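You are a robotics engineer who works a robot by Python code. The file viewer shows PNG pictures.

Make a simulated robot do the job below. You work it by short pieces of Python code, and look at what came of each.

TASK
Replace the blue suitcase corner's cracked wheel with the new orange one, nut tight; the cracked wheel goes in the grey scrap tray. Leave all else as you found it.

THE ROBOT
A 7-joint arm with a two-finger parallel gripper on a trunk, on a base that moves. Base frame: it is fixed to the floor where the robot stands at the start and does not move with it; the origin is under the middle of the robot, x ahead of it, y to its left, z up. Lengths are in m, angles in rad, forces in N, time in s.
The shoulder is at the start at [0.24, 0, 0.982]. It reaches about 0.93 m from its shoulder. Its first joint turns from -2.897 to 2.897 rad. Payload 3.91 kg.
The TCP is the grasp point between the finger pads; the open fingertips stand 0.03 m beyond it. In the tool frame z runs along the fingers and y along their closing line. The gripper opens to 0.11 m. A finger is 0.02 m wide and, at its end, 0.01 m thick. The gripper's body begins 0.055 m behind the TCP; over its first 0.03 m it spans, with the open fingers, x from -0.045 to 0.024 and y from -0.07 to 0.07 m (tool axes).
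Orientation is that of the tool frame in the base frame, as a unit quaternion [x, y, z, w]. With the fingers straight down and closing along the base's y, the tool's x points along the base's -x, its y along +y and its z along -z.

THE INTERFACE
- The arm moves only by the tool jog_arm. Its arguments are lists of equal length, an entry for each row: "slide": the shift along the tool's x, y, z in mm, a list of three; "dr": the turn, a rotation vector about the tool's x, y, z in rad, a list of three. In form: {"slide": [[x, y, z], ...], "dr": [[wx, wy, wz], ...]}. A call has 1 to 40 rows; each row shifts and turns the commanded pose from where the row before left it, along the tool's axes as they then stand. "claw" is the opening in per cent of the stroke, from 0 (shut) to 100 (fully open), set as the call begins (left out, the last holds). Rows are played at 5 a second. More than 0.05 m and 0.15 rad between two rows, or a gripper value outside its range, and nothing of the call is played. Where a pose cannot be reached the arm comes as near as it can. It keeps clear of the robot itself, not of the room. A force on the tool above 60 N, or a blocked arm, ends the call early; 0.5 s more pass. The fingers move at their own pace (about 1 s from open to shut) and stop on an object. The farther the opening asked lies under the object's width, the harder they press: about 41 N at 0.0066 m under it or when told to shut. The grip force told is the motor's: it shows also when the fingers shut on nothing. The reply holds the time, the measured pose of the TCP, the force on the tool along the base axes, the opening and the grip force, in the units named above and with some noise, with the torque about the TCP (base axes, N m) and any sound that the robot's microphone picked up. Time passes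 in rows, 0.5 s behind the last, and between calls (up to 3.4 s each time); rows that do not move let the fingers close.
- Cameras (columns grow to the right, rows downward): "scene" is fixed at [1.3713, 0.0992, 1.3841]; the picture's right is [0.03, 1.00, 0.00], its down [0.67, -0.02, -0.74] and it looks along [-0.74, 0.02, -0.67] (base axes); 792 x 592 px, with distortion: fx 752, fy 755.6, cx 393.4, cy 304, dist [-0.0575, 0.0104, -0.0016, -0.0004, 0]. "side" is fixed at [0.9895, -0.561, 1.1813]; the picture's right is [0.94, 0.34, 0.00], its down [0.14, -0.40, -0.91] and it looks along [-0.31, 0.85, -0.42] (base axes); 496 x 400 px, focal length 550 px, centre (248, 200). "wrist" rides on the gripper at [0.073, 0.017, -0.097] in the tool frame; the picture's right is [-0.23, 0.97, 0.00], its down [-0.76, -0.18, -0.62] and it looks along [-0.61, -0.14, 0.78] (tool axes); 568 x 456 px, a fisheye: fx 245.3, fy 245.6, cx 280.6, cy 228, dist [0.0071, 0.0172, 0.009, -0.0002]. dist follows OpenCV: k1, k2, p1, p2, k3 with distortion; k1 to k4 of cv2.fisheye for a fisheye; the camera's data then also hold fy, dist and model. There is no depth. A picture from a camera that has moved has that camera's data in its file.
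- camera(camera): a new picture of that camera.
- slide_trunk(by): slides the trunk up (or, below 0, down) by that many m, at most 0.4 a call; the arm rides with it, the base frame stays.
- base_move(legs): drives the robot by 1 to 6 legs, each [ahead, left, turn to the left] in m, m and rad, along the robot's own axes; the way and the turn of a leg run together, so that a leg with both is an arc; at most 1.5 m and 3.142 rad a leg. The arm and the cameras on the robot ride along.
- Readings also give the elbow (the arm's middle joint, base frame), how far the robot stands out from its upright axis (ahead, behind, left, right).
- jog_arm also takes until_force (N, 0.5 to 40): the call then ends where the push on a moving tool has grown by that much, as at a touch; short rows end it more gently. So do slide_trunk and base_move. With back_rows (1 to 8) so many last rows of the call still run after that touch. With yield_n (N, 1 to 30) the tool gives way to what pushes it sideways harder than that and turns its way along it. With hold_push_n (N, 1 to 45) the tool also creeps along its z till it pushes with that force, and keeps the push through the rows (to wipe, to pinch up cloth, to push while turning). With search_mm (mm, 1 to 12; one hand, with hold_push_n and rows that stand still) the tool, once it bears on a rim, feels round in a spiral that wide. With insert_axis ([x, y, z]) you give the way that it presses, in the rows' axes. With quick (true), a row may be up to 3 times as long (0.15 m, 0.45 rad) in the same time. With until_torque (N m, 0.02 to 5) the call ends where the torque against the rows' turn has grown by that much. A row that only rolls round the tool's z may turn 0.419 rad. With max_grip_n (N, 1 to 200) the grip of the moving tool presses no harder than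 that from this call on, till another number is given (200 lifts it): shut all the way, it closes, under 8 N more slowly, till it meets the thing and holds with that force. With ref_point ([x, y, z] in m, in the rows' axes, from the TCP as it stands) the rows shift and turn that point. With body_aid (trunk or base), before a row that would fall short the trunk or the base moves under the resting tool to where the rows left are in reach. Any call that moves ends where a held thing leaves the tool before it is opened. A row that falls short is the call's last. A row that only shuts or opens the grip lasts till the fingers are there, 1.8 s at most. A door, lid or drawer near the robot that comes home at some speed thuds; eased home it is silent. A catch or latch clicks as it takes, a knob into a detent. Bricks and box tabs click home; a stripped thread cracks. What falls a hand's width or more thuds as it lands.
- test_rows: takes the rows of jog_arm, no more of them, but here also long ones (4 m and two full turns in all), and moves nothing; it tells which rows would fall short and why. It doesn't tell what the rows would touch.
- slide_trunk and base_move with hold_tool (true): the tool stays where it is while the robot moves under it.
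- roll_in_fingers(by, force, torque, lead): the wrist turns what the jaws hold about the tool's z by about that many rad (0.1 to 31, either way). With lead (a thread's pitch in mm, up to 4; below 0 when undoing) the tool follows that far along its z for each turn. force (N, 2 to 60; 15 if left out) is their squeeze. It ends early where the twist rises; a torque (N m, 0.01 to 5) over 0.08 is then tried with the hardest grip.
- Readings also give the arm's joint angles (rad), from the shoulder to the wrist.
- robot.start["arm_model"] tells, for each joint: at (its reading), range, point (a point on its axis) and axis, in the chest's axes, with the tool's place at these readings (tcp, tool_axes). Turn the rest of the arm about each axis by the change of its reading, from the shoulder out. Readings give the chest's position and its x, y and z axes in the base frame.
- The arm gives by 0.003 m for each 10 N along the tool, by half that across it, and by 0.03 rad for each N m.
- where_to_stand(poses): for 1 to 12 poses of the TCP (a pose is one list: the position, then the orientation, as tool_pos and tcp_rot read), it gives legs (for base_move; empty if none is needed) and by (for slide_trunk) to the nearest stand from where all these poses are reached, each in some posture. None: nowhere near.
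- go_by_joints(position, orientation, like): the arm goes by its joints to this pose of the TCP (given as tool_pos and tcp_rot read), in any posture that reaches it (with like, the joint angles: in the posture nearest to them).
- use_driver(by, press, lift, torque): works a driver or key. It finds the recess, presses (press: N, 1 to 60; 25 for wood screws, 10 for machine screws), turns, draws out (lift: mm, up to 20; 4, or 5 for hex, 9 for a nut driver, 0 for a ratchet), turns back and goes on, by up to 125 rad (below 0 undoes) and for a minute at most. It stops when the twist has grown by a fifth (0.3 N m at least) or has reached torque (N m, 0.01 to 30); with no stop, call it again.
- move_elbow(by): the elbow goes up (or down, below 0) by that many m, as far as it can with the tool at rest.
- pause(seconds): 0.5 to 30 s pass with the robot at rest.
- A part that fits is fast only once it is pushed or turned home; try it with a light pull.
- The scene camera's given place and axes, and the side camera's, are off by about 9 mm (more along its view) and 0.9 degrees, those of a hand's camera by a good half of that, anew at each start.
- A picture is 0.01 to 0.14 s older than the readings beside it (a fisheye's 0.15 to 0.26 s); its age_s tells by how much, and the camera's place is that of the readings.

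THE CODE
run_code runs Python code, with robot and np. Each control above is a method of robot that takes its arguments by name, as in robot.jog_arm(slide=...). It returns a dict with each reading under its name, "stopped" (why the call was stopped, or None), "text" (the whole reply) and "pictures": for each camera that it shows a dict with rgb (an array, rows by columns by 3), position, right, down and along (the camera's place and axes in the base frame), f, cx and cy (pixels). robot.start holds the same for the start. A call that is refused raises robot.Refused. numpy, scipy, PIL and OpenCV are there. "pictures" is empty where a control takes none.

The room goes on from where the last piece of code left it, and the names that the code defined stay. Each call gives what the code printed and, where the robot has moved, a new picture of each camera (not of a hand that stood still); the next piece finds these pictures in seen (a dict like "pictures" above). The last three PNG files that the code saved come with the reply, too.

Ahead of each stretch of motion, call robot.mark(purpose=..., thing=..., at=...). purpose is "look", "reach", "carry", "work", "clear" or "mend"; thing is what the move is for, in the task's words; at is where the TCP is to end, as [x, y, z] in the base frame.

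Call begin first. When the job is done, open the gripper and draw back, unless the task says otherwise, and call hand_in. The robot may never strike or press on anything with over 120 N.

Request:
begin()

```text
The code runs in /workdir/runs/start0.
clock: 0.0
tool_pos: [0.6542, -0.1259, 1.0068]
tcp_rot: [0.0, 1.0, 0.0, 0.001]
ft_force: [-0.4, 0.1, 0.0]
wrist_torque: [0.0, -0.02, 0.03]
finger_gap: 0.11
finger_force: 0.0
joint angles: [1.253, 1.806, -1.134, 1.847, -1.206, 1.908, -2.431]
elbow: [0.3792, -0.3181, 1.079]
trunk travel left (down, up): [-0.497, 0.186]
robot x, y, heading: [0.0009, -0.0011, -0.001]
stands out: [0.706, 0.34, 0.34, 0.388]
chest position: [0.1398, 0.0005, 0.9832]
chest axes: [[1.0, 0.0, 0.0], [0.0, 1.0, 0.0], [0.0, 0.0, 1.0]]
at 0 s; pictures: scene, wrist, side
```

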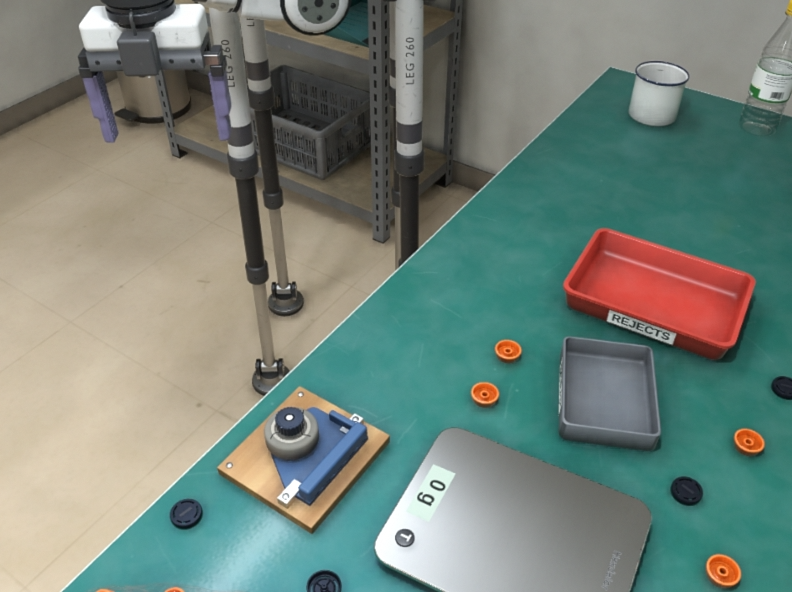

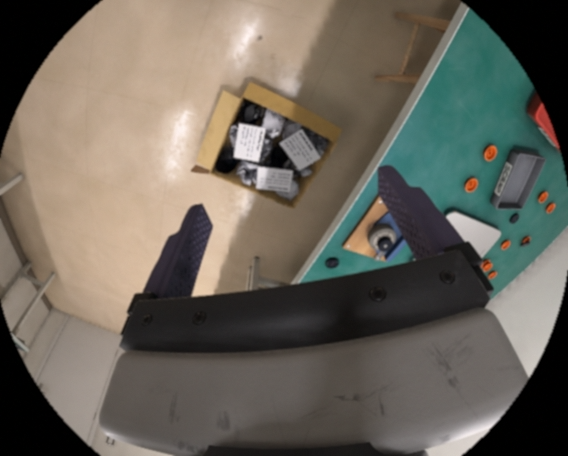

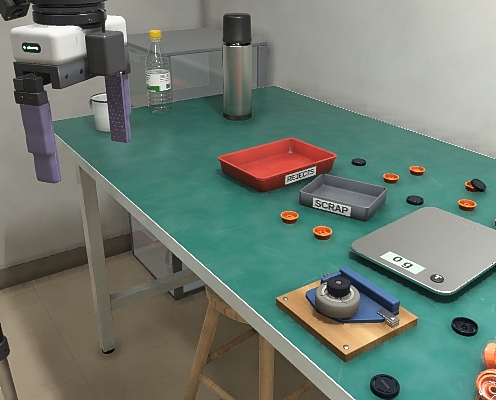

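```python
from PIL import Image
import cv2
P=robot.start["pictures"]
for k,v in P.items():
    print(k,{a:(b if a!='rgb' else b.shape) for a,b in v.items()})
print(robot.start["arm_model"])
print([k for k in robot.start])
def crop(p,box,s,name):
    im=Image.fromarray(p['rgb']).crop(box); im=im.resize((int(im.width*s),int(im.height*s)),Image.BICUBIC); im.save(name)
crop(P['scene'],(200,370,410,550),5,'a.png')
crop(P['side'],(260,240,496,400),5,'b.png')
crop(P['wrist'],(320,120,568,320),4,'c.png')
```

```text
scene {'position': array([1.3713, 0.0992, 1.3841]), 'right': array([0.0314, 0.9995, 0.    ]), 'down': array([ 0.6746, -0.0212, -0.7379]), 'along': array([-0.7375,  0.0232, -0.6749]), 'f': 752.0, 'cx': 393.4, 'cy': 304.0, 'fy': 755.6, 'dist': array([-0.0575,  0.0104, -0.0016, -0.0004,  0.    ]), 'model': 'radial', 'age_s': 0.101, 'rgb': (592, 792, 3)}
wrist {'position': array([ 0.5816, -0.1083,  1.1036]), 'right': array([0.2266, 0.974 , 0.0015]), 'down': array([ 0.7608, -0.1779,  0.6242]), 'along': array([ 0.6082, -0.1403, -0.7813]), 'f': 245.3, 'cx': 280.6, 'cy': 228.0, 'fy': 245.6, 'dist': array([ 0.0071,  0.0172,  0.009 , -0.0002]), 'model': 'fisheye', 'age_s': 0.174, 'rgb': (456, 568, 3)}
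side {'position': array([ 0.9895, -0.561 ,  1.1813]), 'right': array([0.941 , 0.3385, 0.    ]), 'down': array([ 0.1433, -0.3985, -0.9059]), 'along': array([-0.3066,  0.8524, -0.4235]), 'f': 549.5, 'cx': 248.0, 'cy': 200.0, 'age_s': 0.084, 'rgb': (400, 496, 3)}
{'at': [1.2528, 1.80694, -1.13377, 1.84726, -1.2062, 1.90782, -2.43089], 'range': [[-2.86234, 2.86234], [-1.15192, 2.16421], [-2.56563, 2.56563], [0.03491, 2.56563], [-2.86234, 2.86234], [-2.00713, 2.00713], [-3.00197, 3.00197]], 'point': [[0.1, 0.0, 0.1], [0.1, 0.0, 0.0], [0.1328, -0.0997, 0.0253], [0.2387, -0.3191, 0.0988], [0.3394, -0.276, 0.1489], [0.5145, -0.1254, 0.2302], [0.5146, -0.1254, 0.1602]], 'axis': [[0.0, 0.0, -1.0], [-0.9498, -0.3127, 0.0], [0.304, -0.9235, 0.234], [-0.4683, 0.069, 0.8809], [0.7152, 0.6151, 0.332], [-0.6518, 0.7584, -0.0011], [0.0017, 0.0001, -1.0]], 'slides': [False, False, False, False, False, False, False], 'tcp': [0.5148, -0.1254, 0.0252], 'tool_axes': [[-1.0, 0.0008, -0.0017], [0.0008, 1.0, 0.0001], [0.0017, 0.0001, -1.0]]}
['stopped', 'text', 'clock', 'tool_pos', 'tcp_rot', 'ft_force', 'wrist_torque', 'finger_gap', 'finger_force', 'joint angles', 'elbow', 'trunk travel left (down, up)', 'robot x, y, heading', 'stands out', 'chest position', 'chest axes', 'pictures', 'arm_model']
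at 0 s; pictures: a.png, b.png, c.png
```

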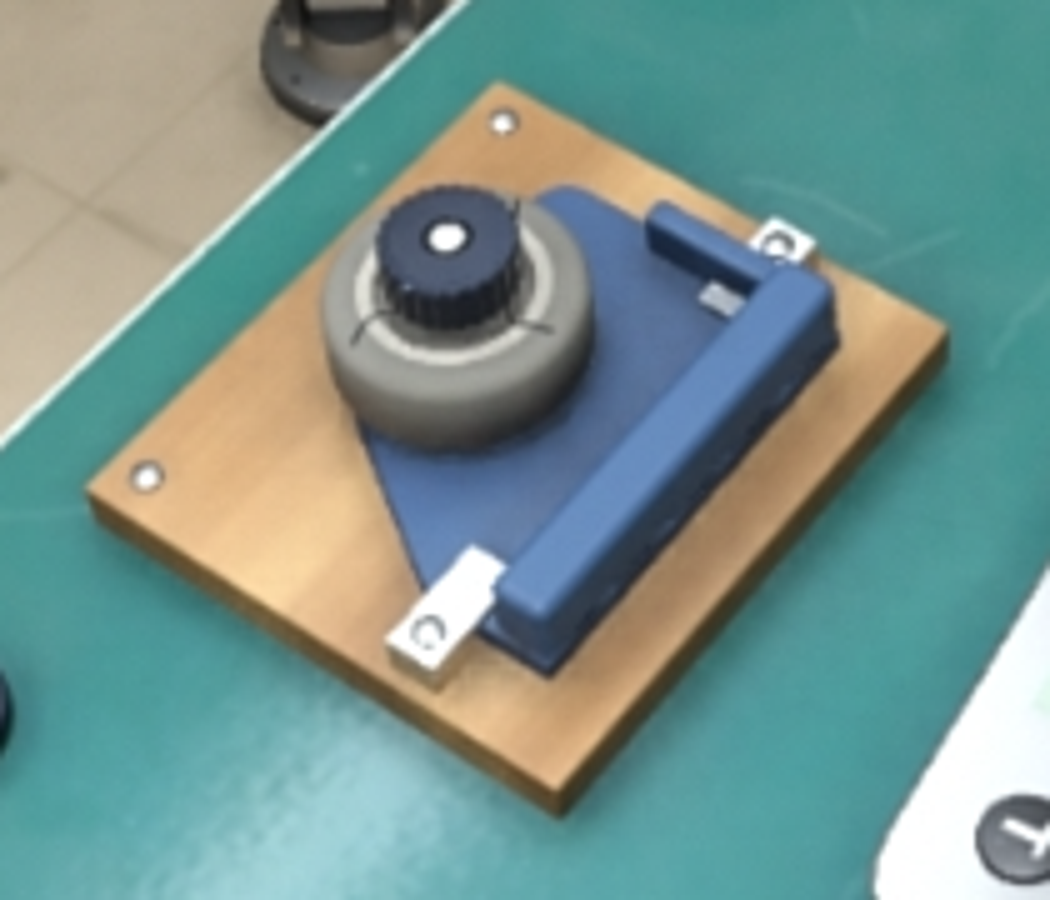

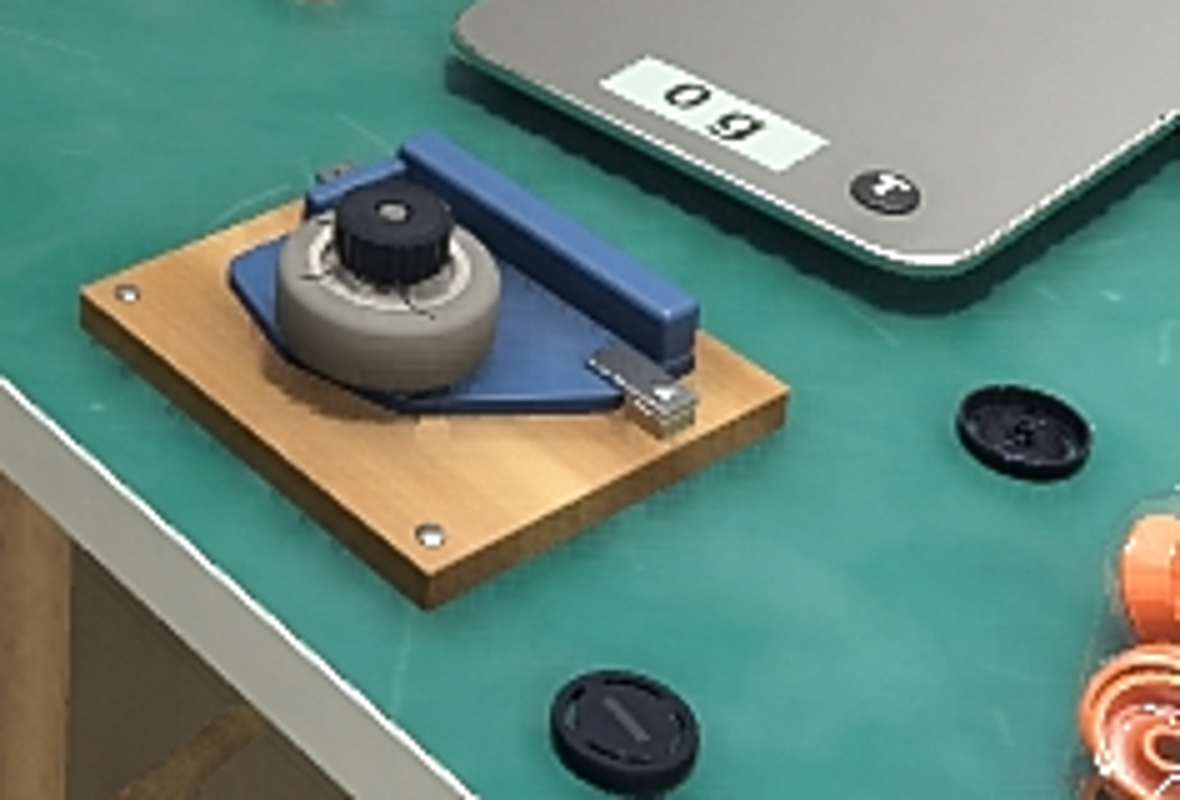

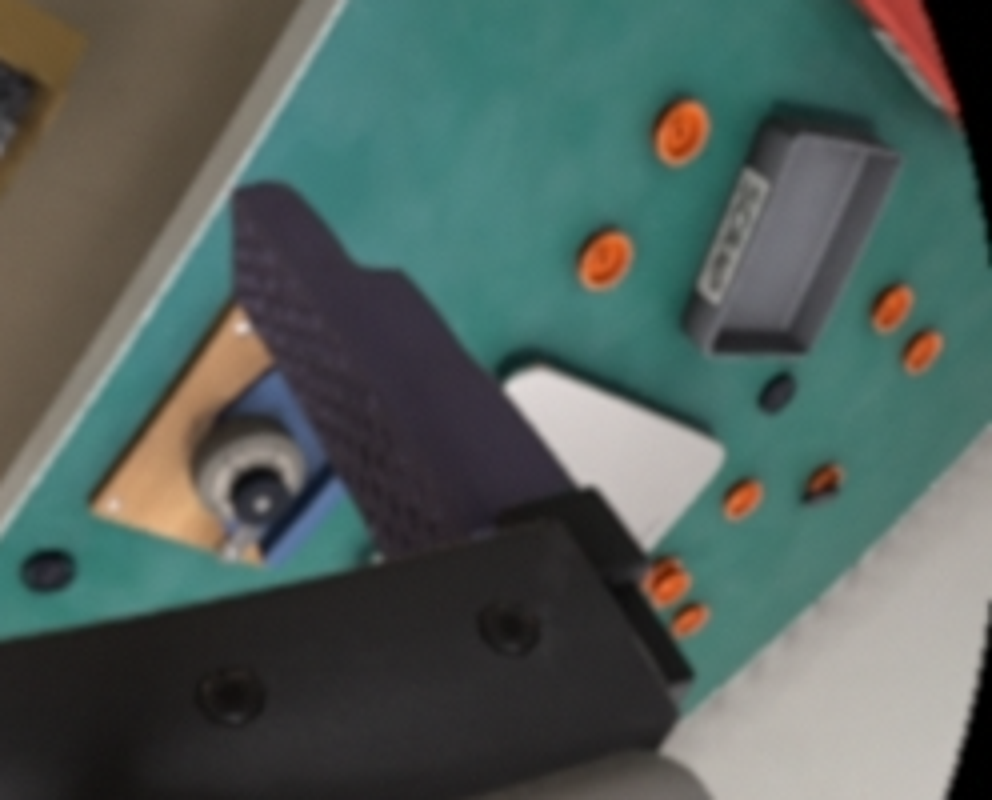

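```python
crop(P['scene'],(40,480,400,592),3.5,'a.png')
crop(P['side'],(416,310,496,400),10,'b.png')
crop(P['side'],(200,120,496,300),4,'c.png')
```

```text
at 0 s; pictures: a.png, b.png, c.png
```

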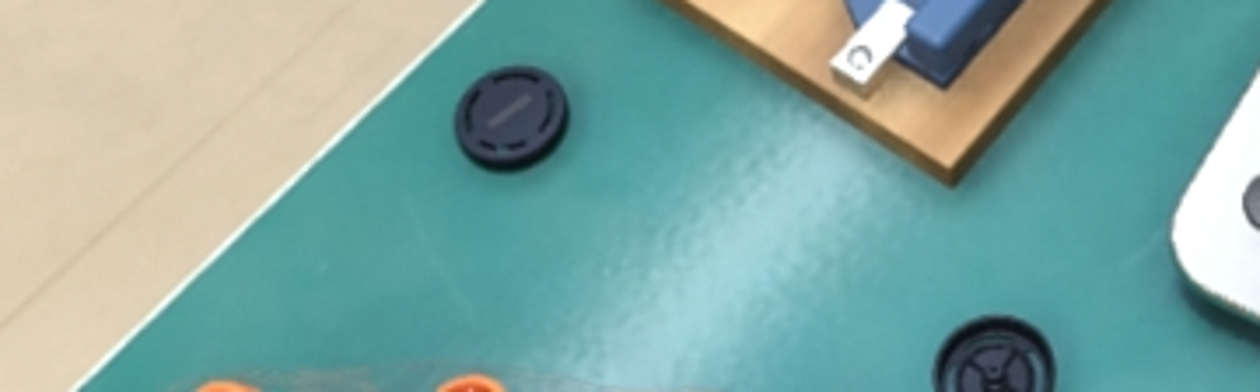

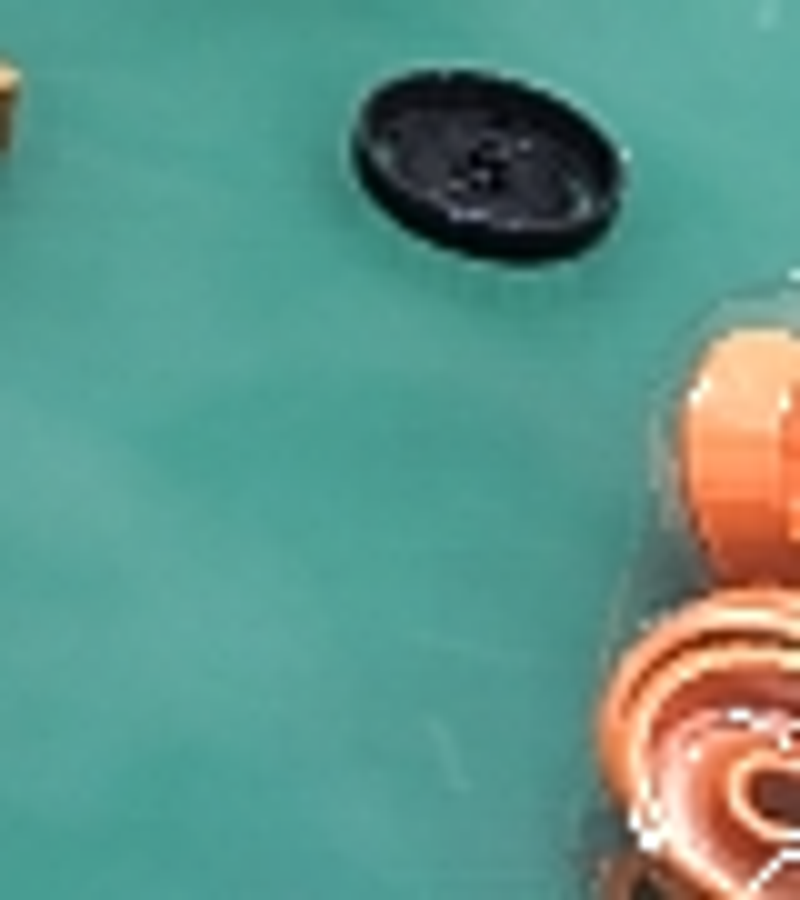

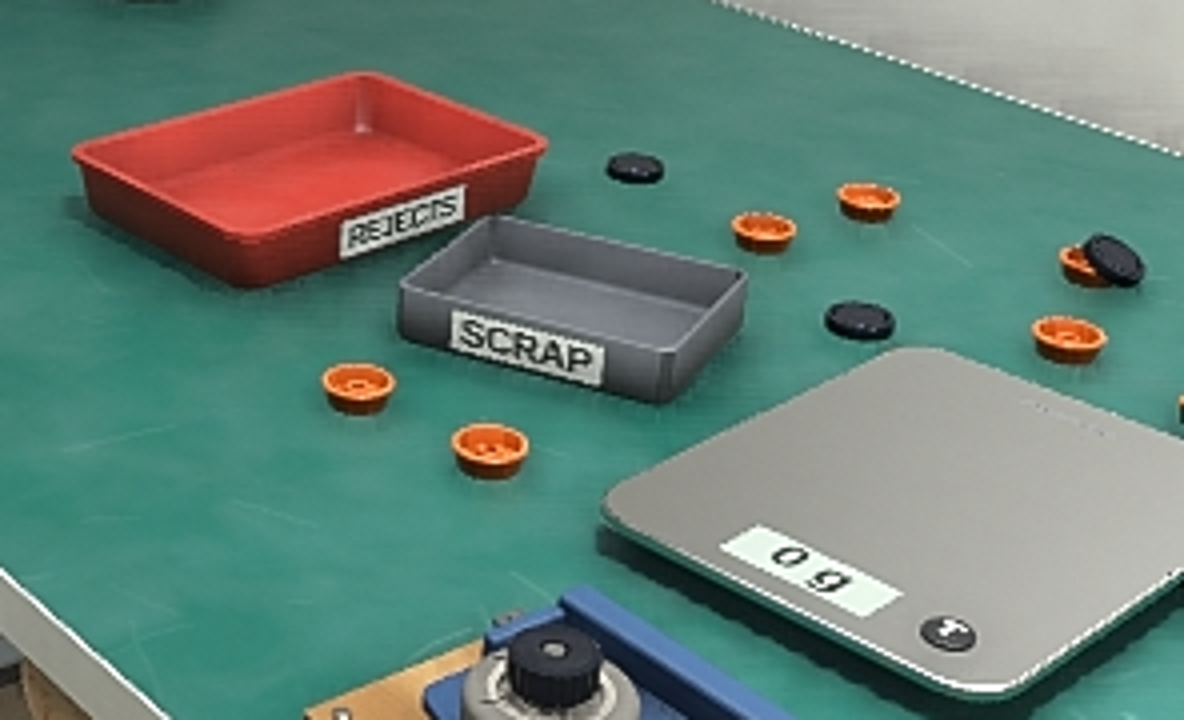

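```python
def Kof(p): return np.array([[p['f'],0,p['cx']],[0,p.get('fy',p['f']),p['cy']],[0,0,1.]])
def Rof(p): return np.array([p['right'],p['down'],p['along']]).T
def ray(p,u,v):
    pts=np.array([[[u,v]]],float)
    m=p.get('model')
    if m=='fisheye': n=cv2.fisheye.undistortPoints(pts,Kof(p),np.array(p['dist']))[0,0]
    elif m=='radial': n=cv2.undistortPoints(pts,Kof(p),np.array(p['dist']))[0,0]
    else: n=np.array([(u-p['cx'])/p['f'],(v-p['cy'])/p['f']])
    d=Rof(p)@np.array([n[0],n[1],1.]); return np.array(p['position']),d/np.linalg.norm(d)
def proj(p,X):
    X=np.atleast_2d(np.array(X,float)); c=(X-np.array(p['position']))@Rof(p)
    m=p.get('model'); fy=p.get('fy',p['f'])
    if m=='fisheye':
        r=np.hypot(c[:,0],c[:,1]); th=np.arctan2(r,c[:,2]); k=p['dist']
        td=th*(1+k[0]*th**2+k[1]*th**4+k[2]*th**6+k[3]*th**8); x=td*c[:,0]/np.maximum(r,1e-9); y=td*c[:,1]/np.maximum(r,1e-9)
    else:
        x=c[:,0]/c[:,2]; y=c[:,1]/c[:,2]
        if m=='radial':
            k1,k2,p1,p2,k3=p['dist']; r2=x*x+y*y; g=1+k1*r2+k2*r2**2+k3*r2**3
            x,y=x*g+2*p1*x*y+p2*(r2+2*x*x), y*g+p1*(r2+2*y*y)+2*p2*x*y
        x=np.where(c[:,2]>0,x,1e3)
    return np.stack([p['f']*x+p['cx'],fy*y+p['cy']],1)
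def tri(rs):
    A=np.zeros((3,3));b=np.zeros(3)
    for o,d in rs:
        M=np.eye(3)-np.outer(d,d);A+=M;b+=M@o
    X=np.linalg.solve(A,b)
    return X,[round(float(np.linalg.norm(np.cross(X-o,d))),4) for o,d in rs]
def onz(p,u,v,z):
    o,d=ray(p,u,v); return o+d*(z-o[2])/d[2]
S,D,W=P['scene'],P['side'],P['wrist']
sc=lambda x,y:(200+x/5-.5,370+y/5-.5); sd=lambda x,y:(260+x/5-.5,240+y/5-.5); wr=lambda x,y:(320+x/4-.5,120+y/4-.5)
pts={'nut':(sc(447,237),sd(393,211),wr(262,503)),'screw1':(sc(146,477),sd(430,535),wr(114,505)),'screw2':(sc(503,122),sd(127,293),wr(242,327)),
'c1':(sc(88,489),sd(428,577),wr(93,508)),'c2':(sc(560,793),sd(789,388),None),'c4':(sc(500,82),sd(80,291),None),
'cap1':((508,348),(289.2,215),wr(682,131)),'cap2':((485,392),(322.2,230),wr(606,260)),'blk':((185.5,512),sd(626,720),wr(48,570)),'blk2':((686,489),(414.5,199),wr(777,393)),'T':((404.5,537),sd(886,190),None)}
for k,(a,b,c) in pts.items():
    rs=[ray(S,*a),ray(D,*b)]
    print(k,tri(rs), tri(rs+[ray(W,*c)]) if c else '')
def topmap(p,z,x0,x1,y0,y1,res):
    xs=np.arange(x1,x0,-res); ys=np.arange(y1,y0,-res)
    Y,X=np.meshgrid(ys,xs); uv=proj(p,np.stack([X.ravel(),Y.ravel(),np.full(X.size,z)],1)).astype(np.float32).reshape(*X.shape,2)
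    return cv2.remap(p['rgb'],uv[...,0],uv[...,1],cv2.INTER_CUBIC)
```

```text
nut (array([0.90052153, 0.01122722, 0.80560431]), [0.0009, 0.0009]) (array([0.89889639, 0.01114222, 0.80325362]), [0.0011, 0.0026, 0.0024])
screw1 (array([ 0.92456629, -0.05151206,  0.76187572]), [0.0011, 0.0011]) (array([ 0.92363359, -0.05130582,  0.76043952]), [0.0011, 0.0017, 0.0012])
screw2 (array([0.83325372, 0.01475343, 0.76250378]), [0.0004, 0.0004]) (array([0.83193109, 0.0140788 , 0.76077871]), [0.0007, 0.0021, 0.0024])
c1 (array([ 0.92622514, -0.06330547,  0.76000038]), [0.0014, 0.0014]) (array([ 0.92518781, -0.0624503 ,  0.75831002]), [0.0017, 0.002, 0.0014])
c2 (array([0.99772466, 0.03430529, 0.7613241 ]), [0.0015, 0.0015]) 
c4 (array([0.82085554, 0.01323853, 0.76130937]), [0.0005, 0.0005]) 
cap1 (array([0.77188452, 0.25012058, 0.76243715]), [0.0007, 0.0007]) (array([0.76869896, 0.25076676, 0.75802163]), [0.0015, 0.0043, 0.0047])
cap2 (array([0.83701542, 0.21562382, 0.7625237 ]), [0.0005, 0.0005]) (array([0.83405053, 0.21635358, 0.75812765]), [0.0011, 0.0043, 0.0044])
blk (array([ 0.97374456, -0.08807331,  0.75512621]), [0.0015, 0.0015]) (array([ 0.97218854, -0.08754532,  0.75229369]), [0.0018, 0.0029, 0.0022])
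blk2 (array([0.96662463, 0.39874248, 0.7586726 ]), [0.0014, 0.0014]) (array([0.96270454, 0.40351557, 0.75152311]), [0.0022, 0.0061, 0.0051])
T (array([1.01548593, 0.11996385, 0.77107681]), [0.0017, 0.0017])
at 0 s; pictures: none, as the robot has not moved
```

```python
ms=[topmap(p,0.75,0.0,1.8,-0.7,1.3,0.003) for p in (S,D,W)]
Image.fromarray(np.hstack(ms)).save('a.png')
crop(S,(396,0,792,300),3,'b.png')
crop(D,(40,0,300,180),4.5,'c.png')
```

```text
at 0 s; pictures: b.png, c.png
```

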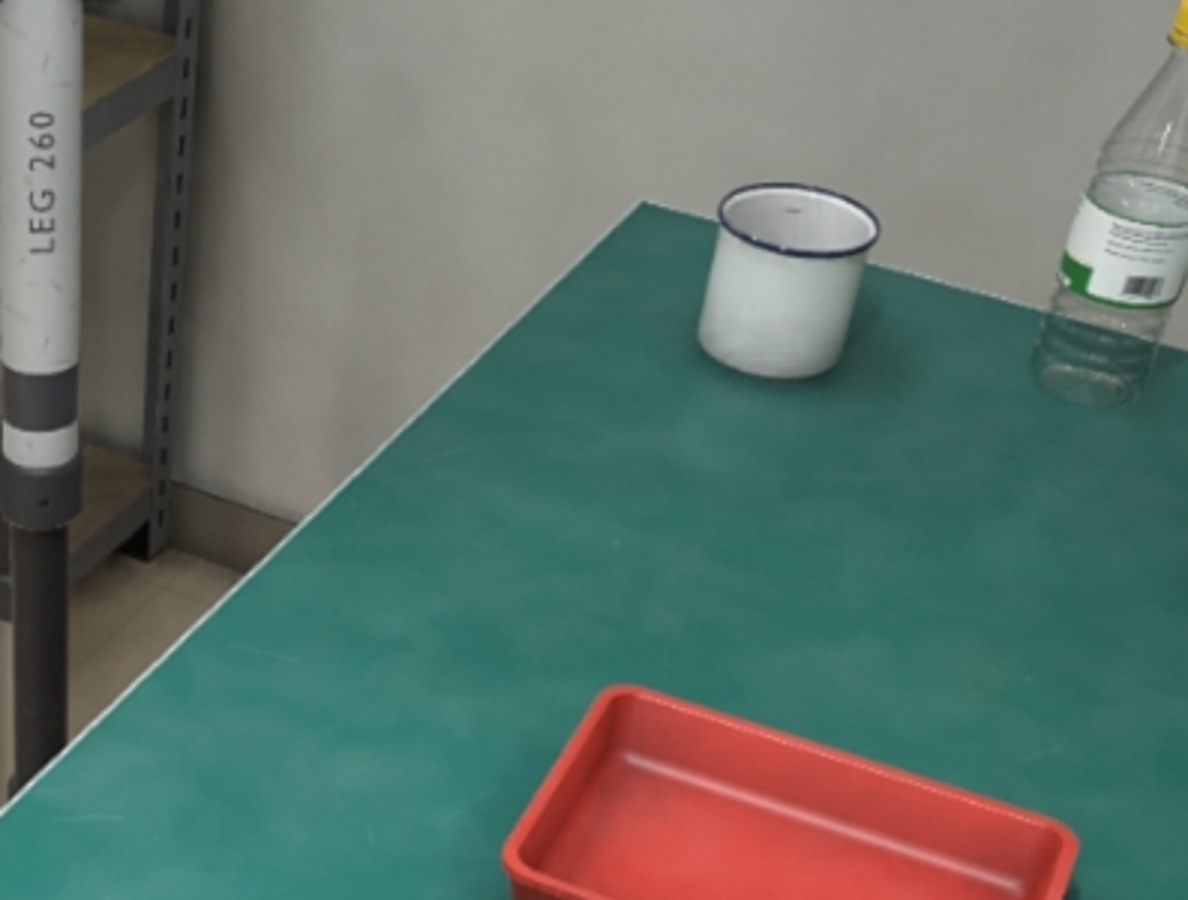

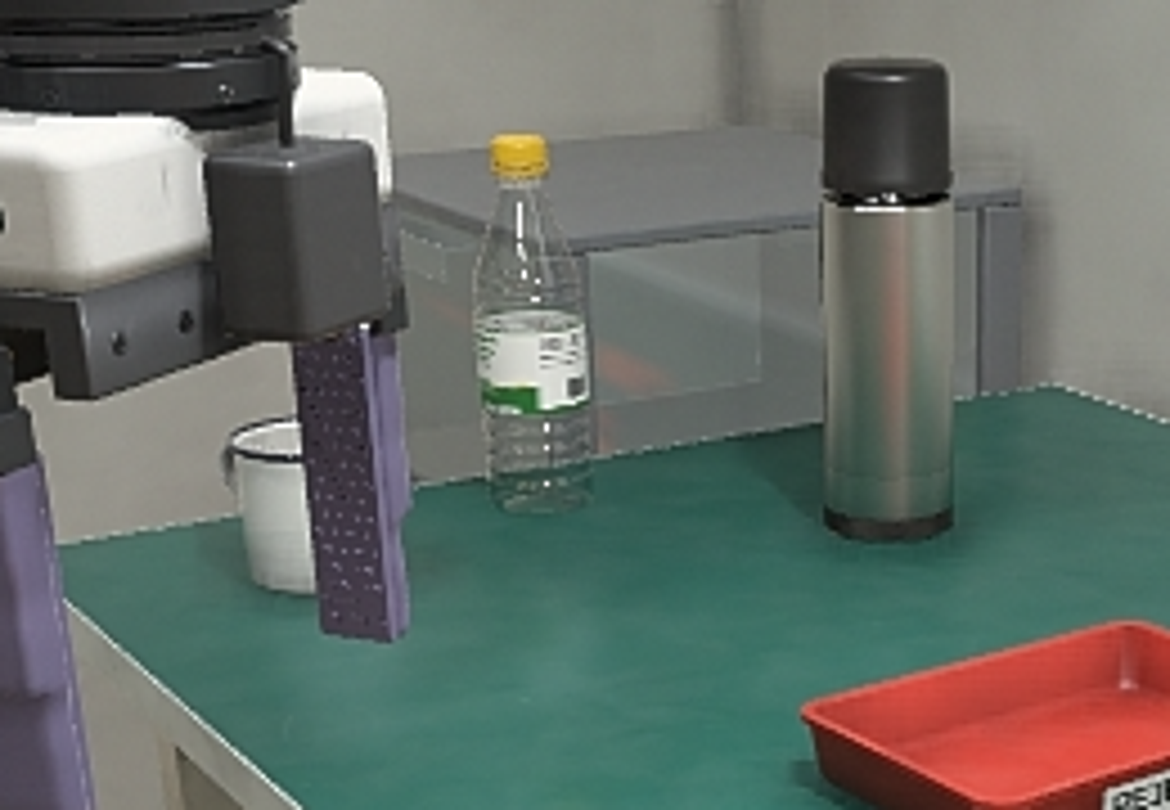

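```python
ms=[topmap(p,0.75,0.0,1.8,-0.6,1.2,0.004) for p in (S,D,W)]
Image.fromarray(np.hstack(ms)).save('m.png')
print(ms[0].shape)
for uv in [(612,68),(400,267),(62,592)]: print(onz(S,*uv,0.75))
for uv in [(273,86),(496,159)]: print(onz(D,*uv,0.75))
for uv in [(287,303),(270,380)]: print('foot',onz(S,*uv,0.01))
```

```text
(450, 450, 3)
[0.02291799 0.56255278 0.75      ]
[0.6066761  0.13196982 0.75      ]
[ 1.04916178 -0.18700495  0.75      ]
[0.45208404 1.17926977 0.75      ]
[1.11964995 0.69312957 0.75      ]
foot [-0.14322432 -0.14205998  0.01      ]
foot [ 0.13422326 -0.16361082  0.01      ]
at 0 s; pictures: m.png
```

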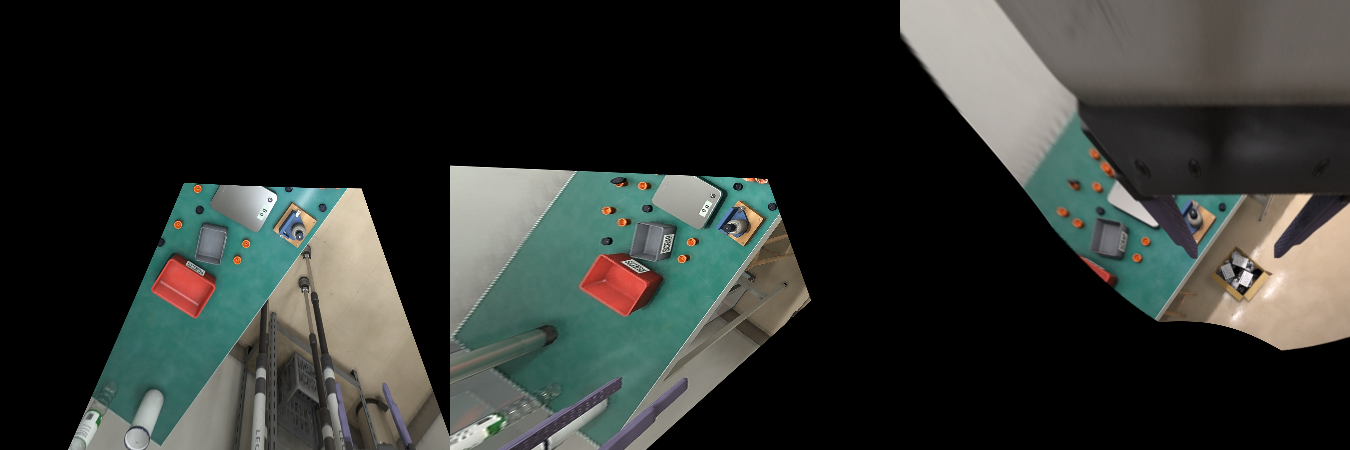

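```python
def snap(cam,n=4):
    ps=[robot.camera(camera=cam)['pictures'][cam] for _ in range(n)]
    p=dict(ps[-1]); p['rgb']=np.clip(np.mean([q['rgb'].astype(float) for q in ps],0)+.5,0,255).astype(np.uint8)
    for k in ('position','right','down','along'): p[k]=np.mean([q[k] for q in ps],0)
    return p
W0=snap('wrist',5); S0=snap('scene',5); D0=snap('side',5)
crop(W0,(450,190,568,310),8,'a.png')
crop(W0,(0,0,568,456),2,'b.png')
crop(S0,(60,0,480,420),2.2,'c.png')
```

```text
at 0 s; pictures: a.png, b.png, c.png
```

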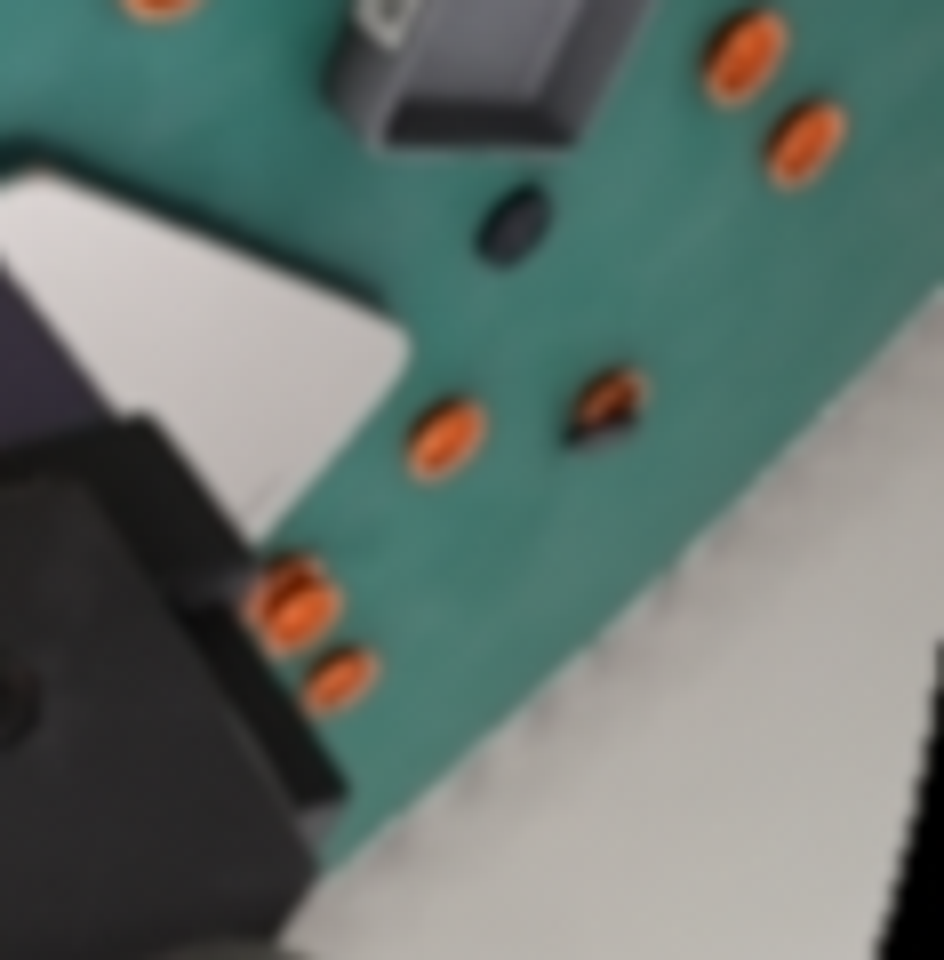

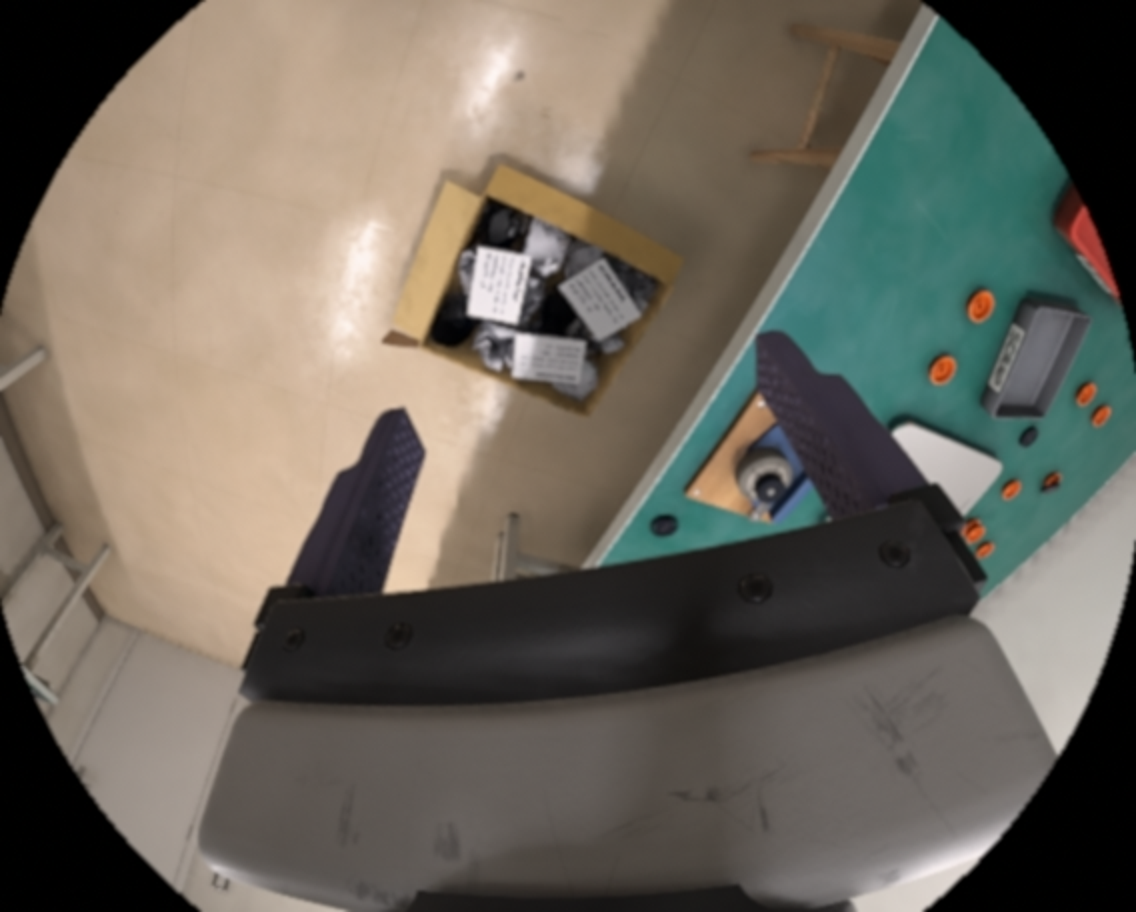

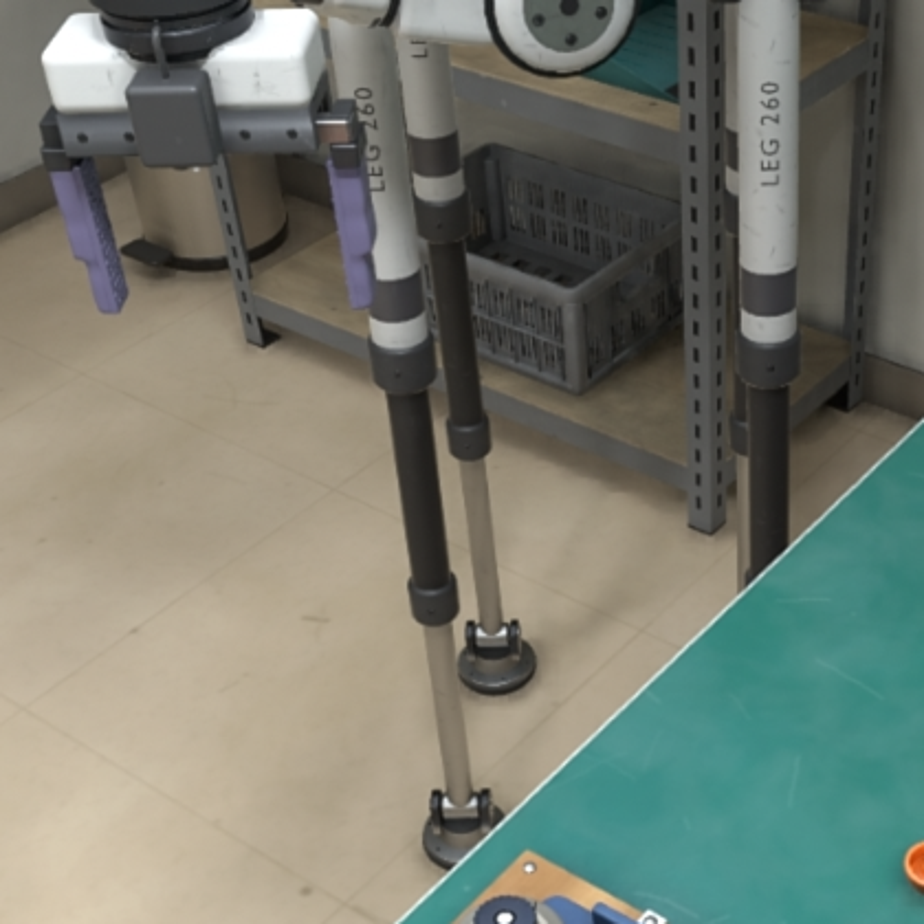

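```python
from scipy.spatial.transform import Rotation as Rot
np.set_printoptions(precision=4,suppress=True)
tv=np.array([0.8075,-0.59]); nv=np.array([0.59,0.8075])
def tn(p): return np.array([tv@p[:2],nv@p[:2]])
for nm,uv in dict(flapA=(447,182),flapB=(385,340),flapC=(500,165),flapD=(682,258),rim1=(487,197),rim2=(425,345),rim3=(588,412),rim4=(662,287)).items():
    print(nm,[ (onz(W0,uv[0]/2,uv[1]/2,z)[:2],tn(onz(W0,uv[0]/2,uv[1]/2,z))) for z in (0.15,0.3)])
for nm,uv in dict(stool1=(795,30),stool2=(755,156),leg=(514,516),lad1=(42,355),lad2=(107,548)).items():
    p=onz(W0,uv[0]/2,uv[1]/2,0); print(nm,p,tn(p))
def Rdown(yaw): return Rot.from_euler('z',yaw)*Rot.from_quat([0,1,0,0])
q=Rdown(0.5).as_quat().tolist()
print(robot.where_to_stand(poses=[[0.9,0.011,0.8]+q,[0.85,0.34,0.8]+q]))
print(robot.where_to_stand(poses=[[0.9,0.011,0.8]+q,[0.85,0.34,0.8]+q,[1.2,0.0,0.78]+q]))
print(robot.where_to_stand(poses=[[0.9,0.011,0.8]+q,[0.85,0.34,0.8]+q,[1.3,-0.2,0.78]+q]))
```

```text
flapA [(array([ 0.6356, -0.3392]), array([0.7134, 0.1011])), (array([ 0.6271, -0.3029]), array([0.6851, 0.1254]))]
flapB [(array([ 0.9172, -0.5836]), array([1.085 , 0.0699])), (array([ 0.8644, -0.5088]), array([0.9982, 0.0992]))]
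flapC [(array([ 0.6327, -0.2342]), array([0.649 , 0.1842])), (array([ 0.6246, -0.2144]), array([0.6309, 0.1954]))]
flapD [(array([0.8876, 0.069 ]), array([0.676 , 0.5794])), (array([0.8394, 0.0411]), array([0.6536, 0.5285]))]
rim1 [(array([ 0.6859, -0.2743]), array([0.7158, 0.1832])), (array([ 0.6695, -0.2482]), array([0.6871, 0.1946]))]
rim2 [(array([ 0.9544, -0.4989]), array([1.065 , 0.1602])), (array([ 0.8957, -0.4375]), array([0.9814, 0.1752]))]
rim3 [(array([ 1.2105, -0.1891]), array([1.089 , 0.5615])), (array([ 1.1116, -0.1764]), array([1.0016, 0.5134]))]
rim4 [(array([0.9423, 0.0199]), array([0.7491, 0.572 ])), (array([ 0.8855, -0.0002]), array([0.7152, 0.5223]))]
stool1 [0.4461 0.4252 0.    ] [0.1093 0.6065]
stool2 [0.7198 0.2966 0.    ] [0.4063 0.6642]
leg [ 1.6465 -0.5103  0.    ] [1.6306 0.5594]
lad1 [ 0.5647 -2.0164  0.    ] [ 1.6456 -1.2951]
lad2 [ 1.497  -2.6846  0.    ] [ 2.7928 -1.2846]
{'stopped': None, 'text': 'legs: [[0.15, 0.0, 0.0]]\nby: 0.0', 'legs': [[0.15, 0.0, 0.0]], 'by': 0.0, 'pictures': {}}
{'stopped': None, 'text': 'legs: [[0.3, 0.0, 0.0]]\nby: 0.0', 'legs': [[0.3, 0.0, 0.0]], 'by': 0.0, 'pictures': {}}
{'stopped': None, 'text': 'legs: None\nby: None', 'legs': None, 'by': None, 'pictures': {}}
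at 0 s; pictures: scene, wrist, side
```

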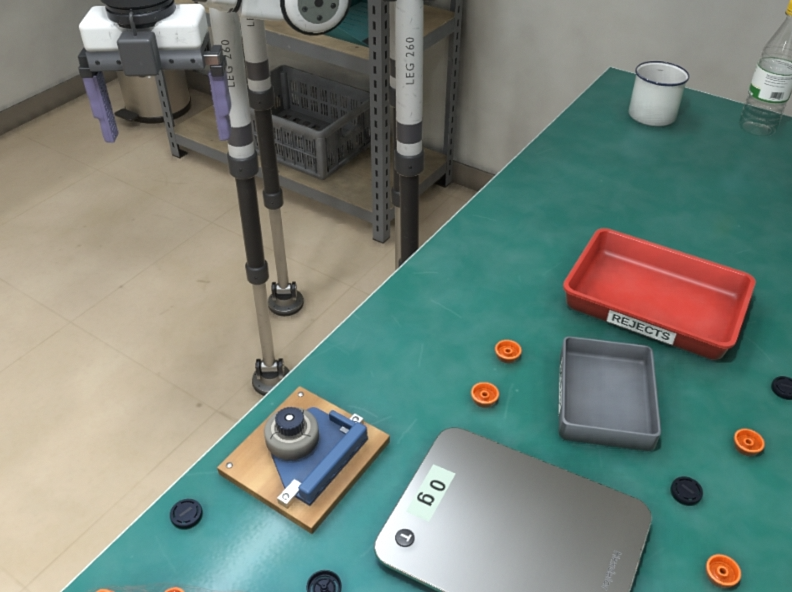

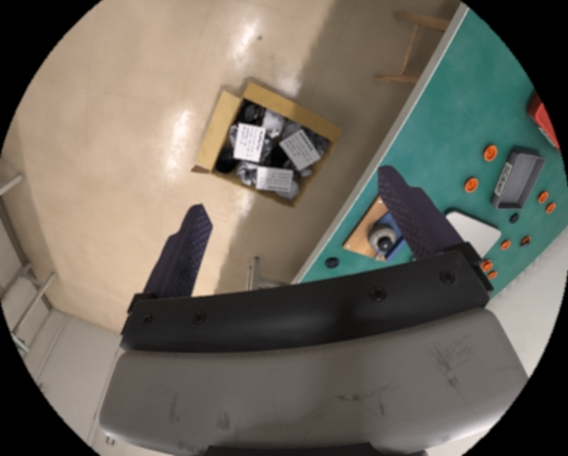

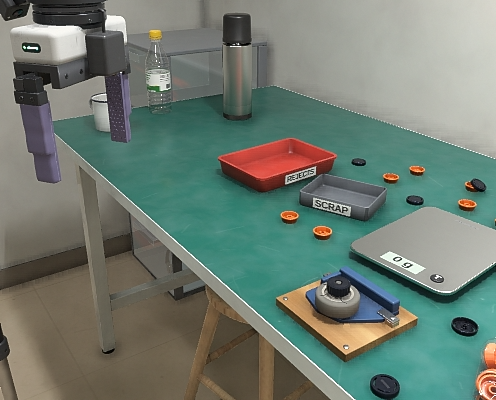

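```python
pts={'ridge_end_in':(sc(497,590),sd(662,308)),'ridge_end_out':(sc(540,612),sd(698,300)),'ridge_far_out':(sc(830,283),sd(425,132)),'ridge_far_in':(sc(783,262),sd(398,147)),'short_end':(sc(655,208),sd(310,197)),
'tray_fl':((564,337.5),(200+402/4-.5,120+283/4-.5)),'tray_fr':((560,422),(200+672/4-.5,120+350/4-.5)),'tray_br':((660,435),(200+747/4-.5,120+272/4-.5)),'tray_bl':((651,346.5),(200+490/4-.5,120+215/4-.5))}
nut0=np.array([0.8995,0.0112,0.804])
for k,(a,b) in pts.items():
    X,e=tri([ray(S,*a),ray(D,*b)]); print(k,X,e,tn(X-nut0))
AM=robot.start['arm_model']
def fk(q):
    Rm=np.eye(3); t=np.zeros(3); js=[]
    for i in range(7):
        a=np.array(AM['axis'][i]); a/=np.linalg.norm(a); p=np.array(AM['point'][i]); js.append(Rm@p+t)
        r=Rot.from_rotvec(a*(q[i]-AM['at'][i])).as_matrix()
        t=Rm@(p-r@p)+t; Rm=Rm@r
    return Rm@np.array(AM['tcp'])+t, Rm@np.array(AM['tool_axes']).T, js
print(fk(AM['at'])[:2])
for a in (0.4,0.7,1.0,1.4):
    print(a,robot.test_rows(slide=[[0,0,50]],dr=[[0,0,-a]])['text'])
ms=[topmap(p,0.785,0.8,1.02,-0.1,0.12,0.0004) for p in (S0,D0)]
Image.fromarray(np.hstack(ms)).save('m.png')
```

```text
ridge_end_in [0.9667 0.0233 0.784 ] [0.0001, 0.0001] [0.0471 0.0494]
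ridge_end_out [0.9734 0.0312 0.784 ] [0.0016, 0.0016] [0.0479 0.0597]
ridge_far_out [0.8961 0.0859 0.7834] [0.0006, 0.0006] [-0.0468  0.0583]
ridge_far_in [0.8905 0.0764 0.7832] [0.0008, 0.0008] [-0.0457  0.0473]
short_end [0.8726 0.0498 0.7795] [0.0007, 0.0007] [-0.0445  0.0153]
tray_fl [0.7744 0.3121 0.7818] [0.0007, 0.0007] [-0.2785  0.1691]
tray_fr [0.8973 0.2832 0.783 ] [0.0006, 0.0006] [-0.1623  0.2183]
tray_br [0.9161 0.3819 0.7806] [0.0008, 0.0008] [-0.2053  0.3092]
tray_bl [0.792  0.408  0.7806] [0.0001, 0.0001] [-0.3209  0.2571]
(array([ 0.5148, -0.1254,  0.0252]), array([[-1.    ,  0.0008,  0.0017],
       [ 0.0008,  1.    ,  0.0001],
       [-0.0017,  0.0001, -1.    ]]))
0.4 every row is in reach
0.7 would fall short: row 1 (row 1: joint 6, 7 at its end (1 is at the shoulder); short by 0.004 m and 0.052 rad; another posture of the arm reaches the last pose; with body_aid the robot looks for a place from which the rows are in reach)
1.0 would fall short: row 1 (row 1: joint 6, 7 at its end (1 is at the shoulder); short by 0.018 m and 0.349 rad; another posture of the arm reaches the last pose; with body_aid the robot looks for a place from which the rows are in reach)
1.4 would fall short: row 1 (row 1: joint 6, 7 at its end (1 is at the shoulder); short by 0.027 m and 0.768 rad; another posture of the arm reaches the last pose; with body_aid the robot looks for a place from which the rows are in reach)
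at 0 s; pictures: scene, wrist, side, m.png
```

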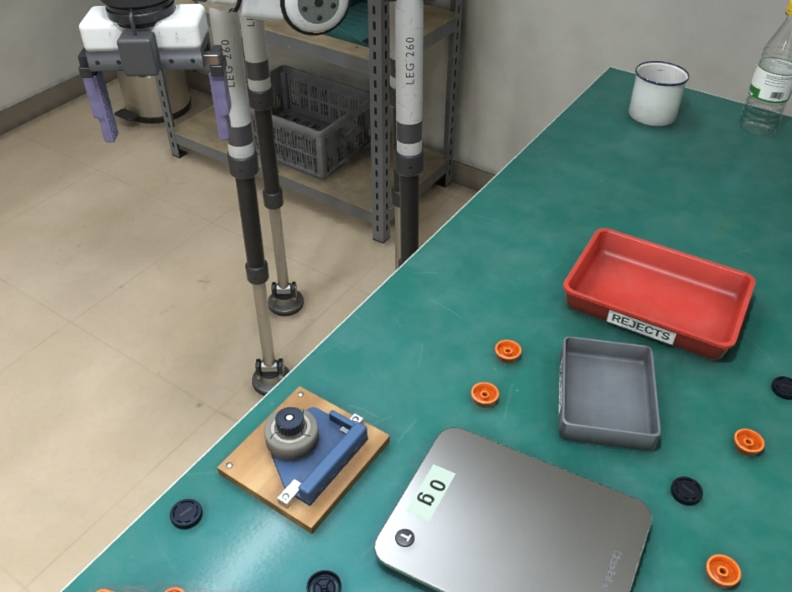

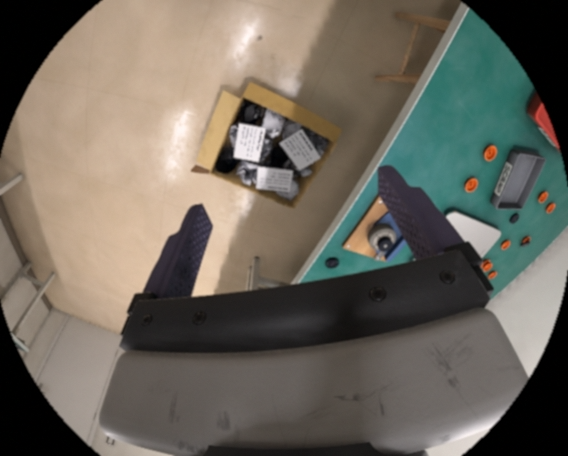

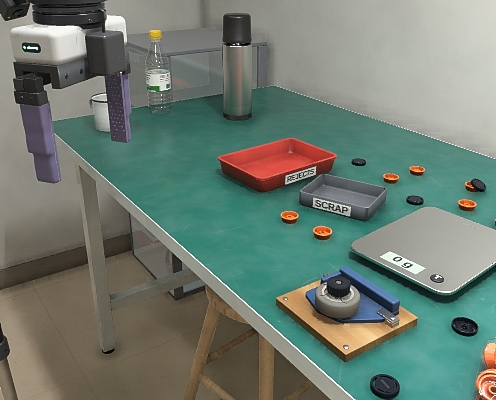

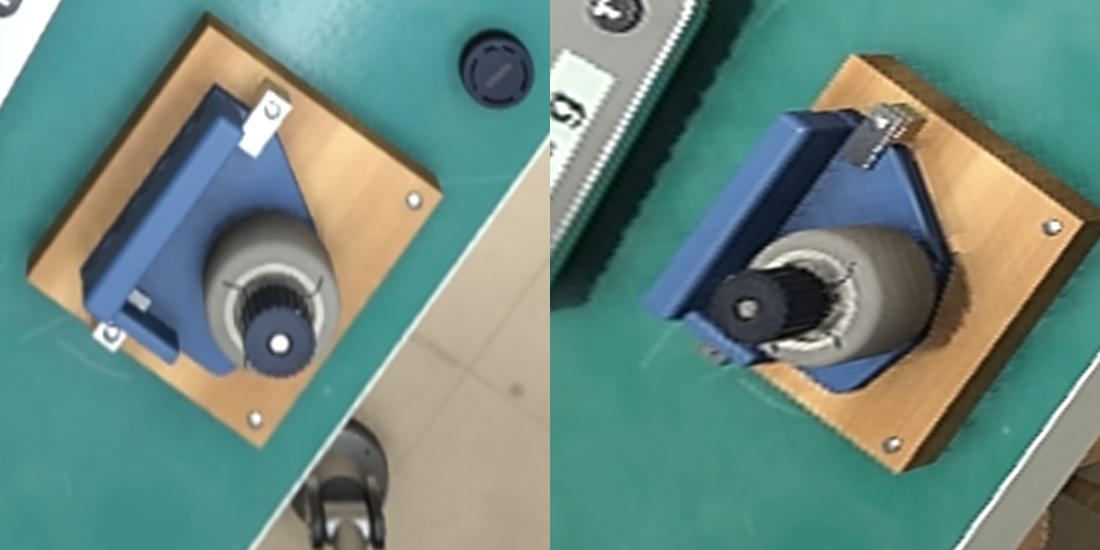

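```python
last=robot.start
def leg_to(x,y,h,frm=None):
    x0,y0,h0=frm if frm is not None else last['robot x, y, heading']
    d=np.array([[np.cos(h0),np.sin(h0)],[-np.sin(h0),np.cos(h0)]])@np.array([x-x0,y-y0]); th=h-h0
    if abs(th)>1e-4:
        V=np.array([[np.sin(th),-(1-np.cos(th))],[1-np.cos(th),np.sin(th)]])/th; d=np.linalg.solve(V,d)
    return [float(d[0]),float(d[1]),float(th)]
lg=leg_to(0.22,-0.15,0.5); print(lg)
robot.mark(purpose="reach",thing="nut",at=[0.854,0.053,1.007])
last=robot.base_move(legs=[lg]); print(last['text'])
```

```text
[0.17739897137603194, -0.20047963980620348, 0.501]
clock: 2.4
tool_pos: [0.8528, 0.0569, 1.0069]
tcp_rot: [-0.247, 0.969, 0.001, 0.0]
ft_force: [0.3, -0.4, 0.9]
wrist_torque: [-0.03, -0.02, 0.02]
finger_gap: 0.11
finger_force: 0.0
joint angles: [1.253, 1.806, -1.134, 1.847, -1.206, 1.908, -2.431]
elbow: [0.7022, -0.2471, 1.0811]
trunk travel left (down, up): [-0.497, 0.186]
robot x, y, heading: [0.2198, -0.1448, 0.499]
stands out: [0.706, 0.34, 0.34, 0.388]
chest position: [0.3405, -0.0799, 0.9809]
chest axes: [[0.8775, 0.4796, -0.0001], [-0.4796, 0.8775, 0.0002], [0.0002, -0.0001, 1.0]]
at 2 s; pictures: scene, wrist, side
```

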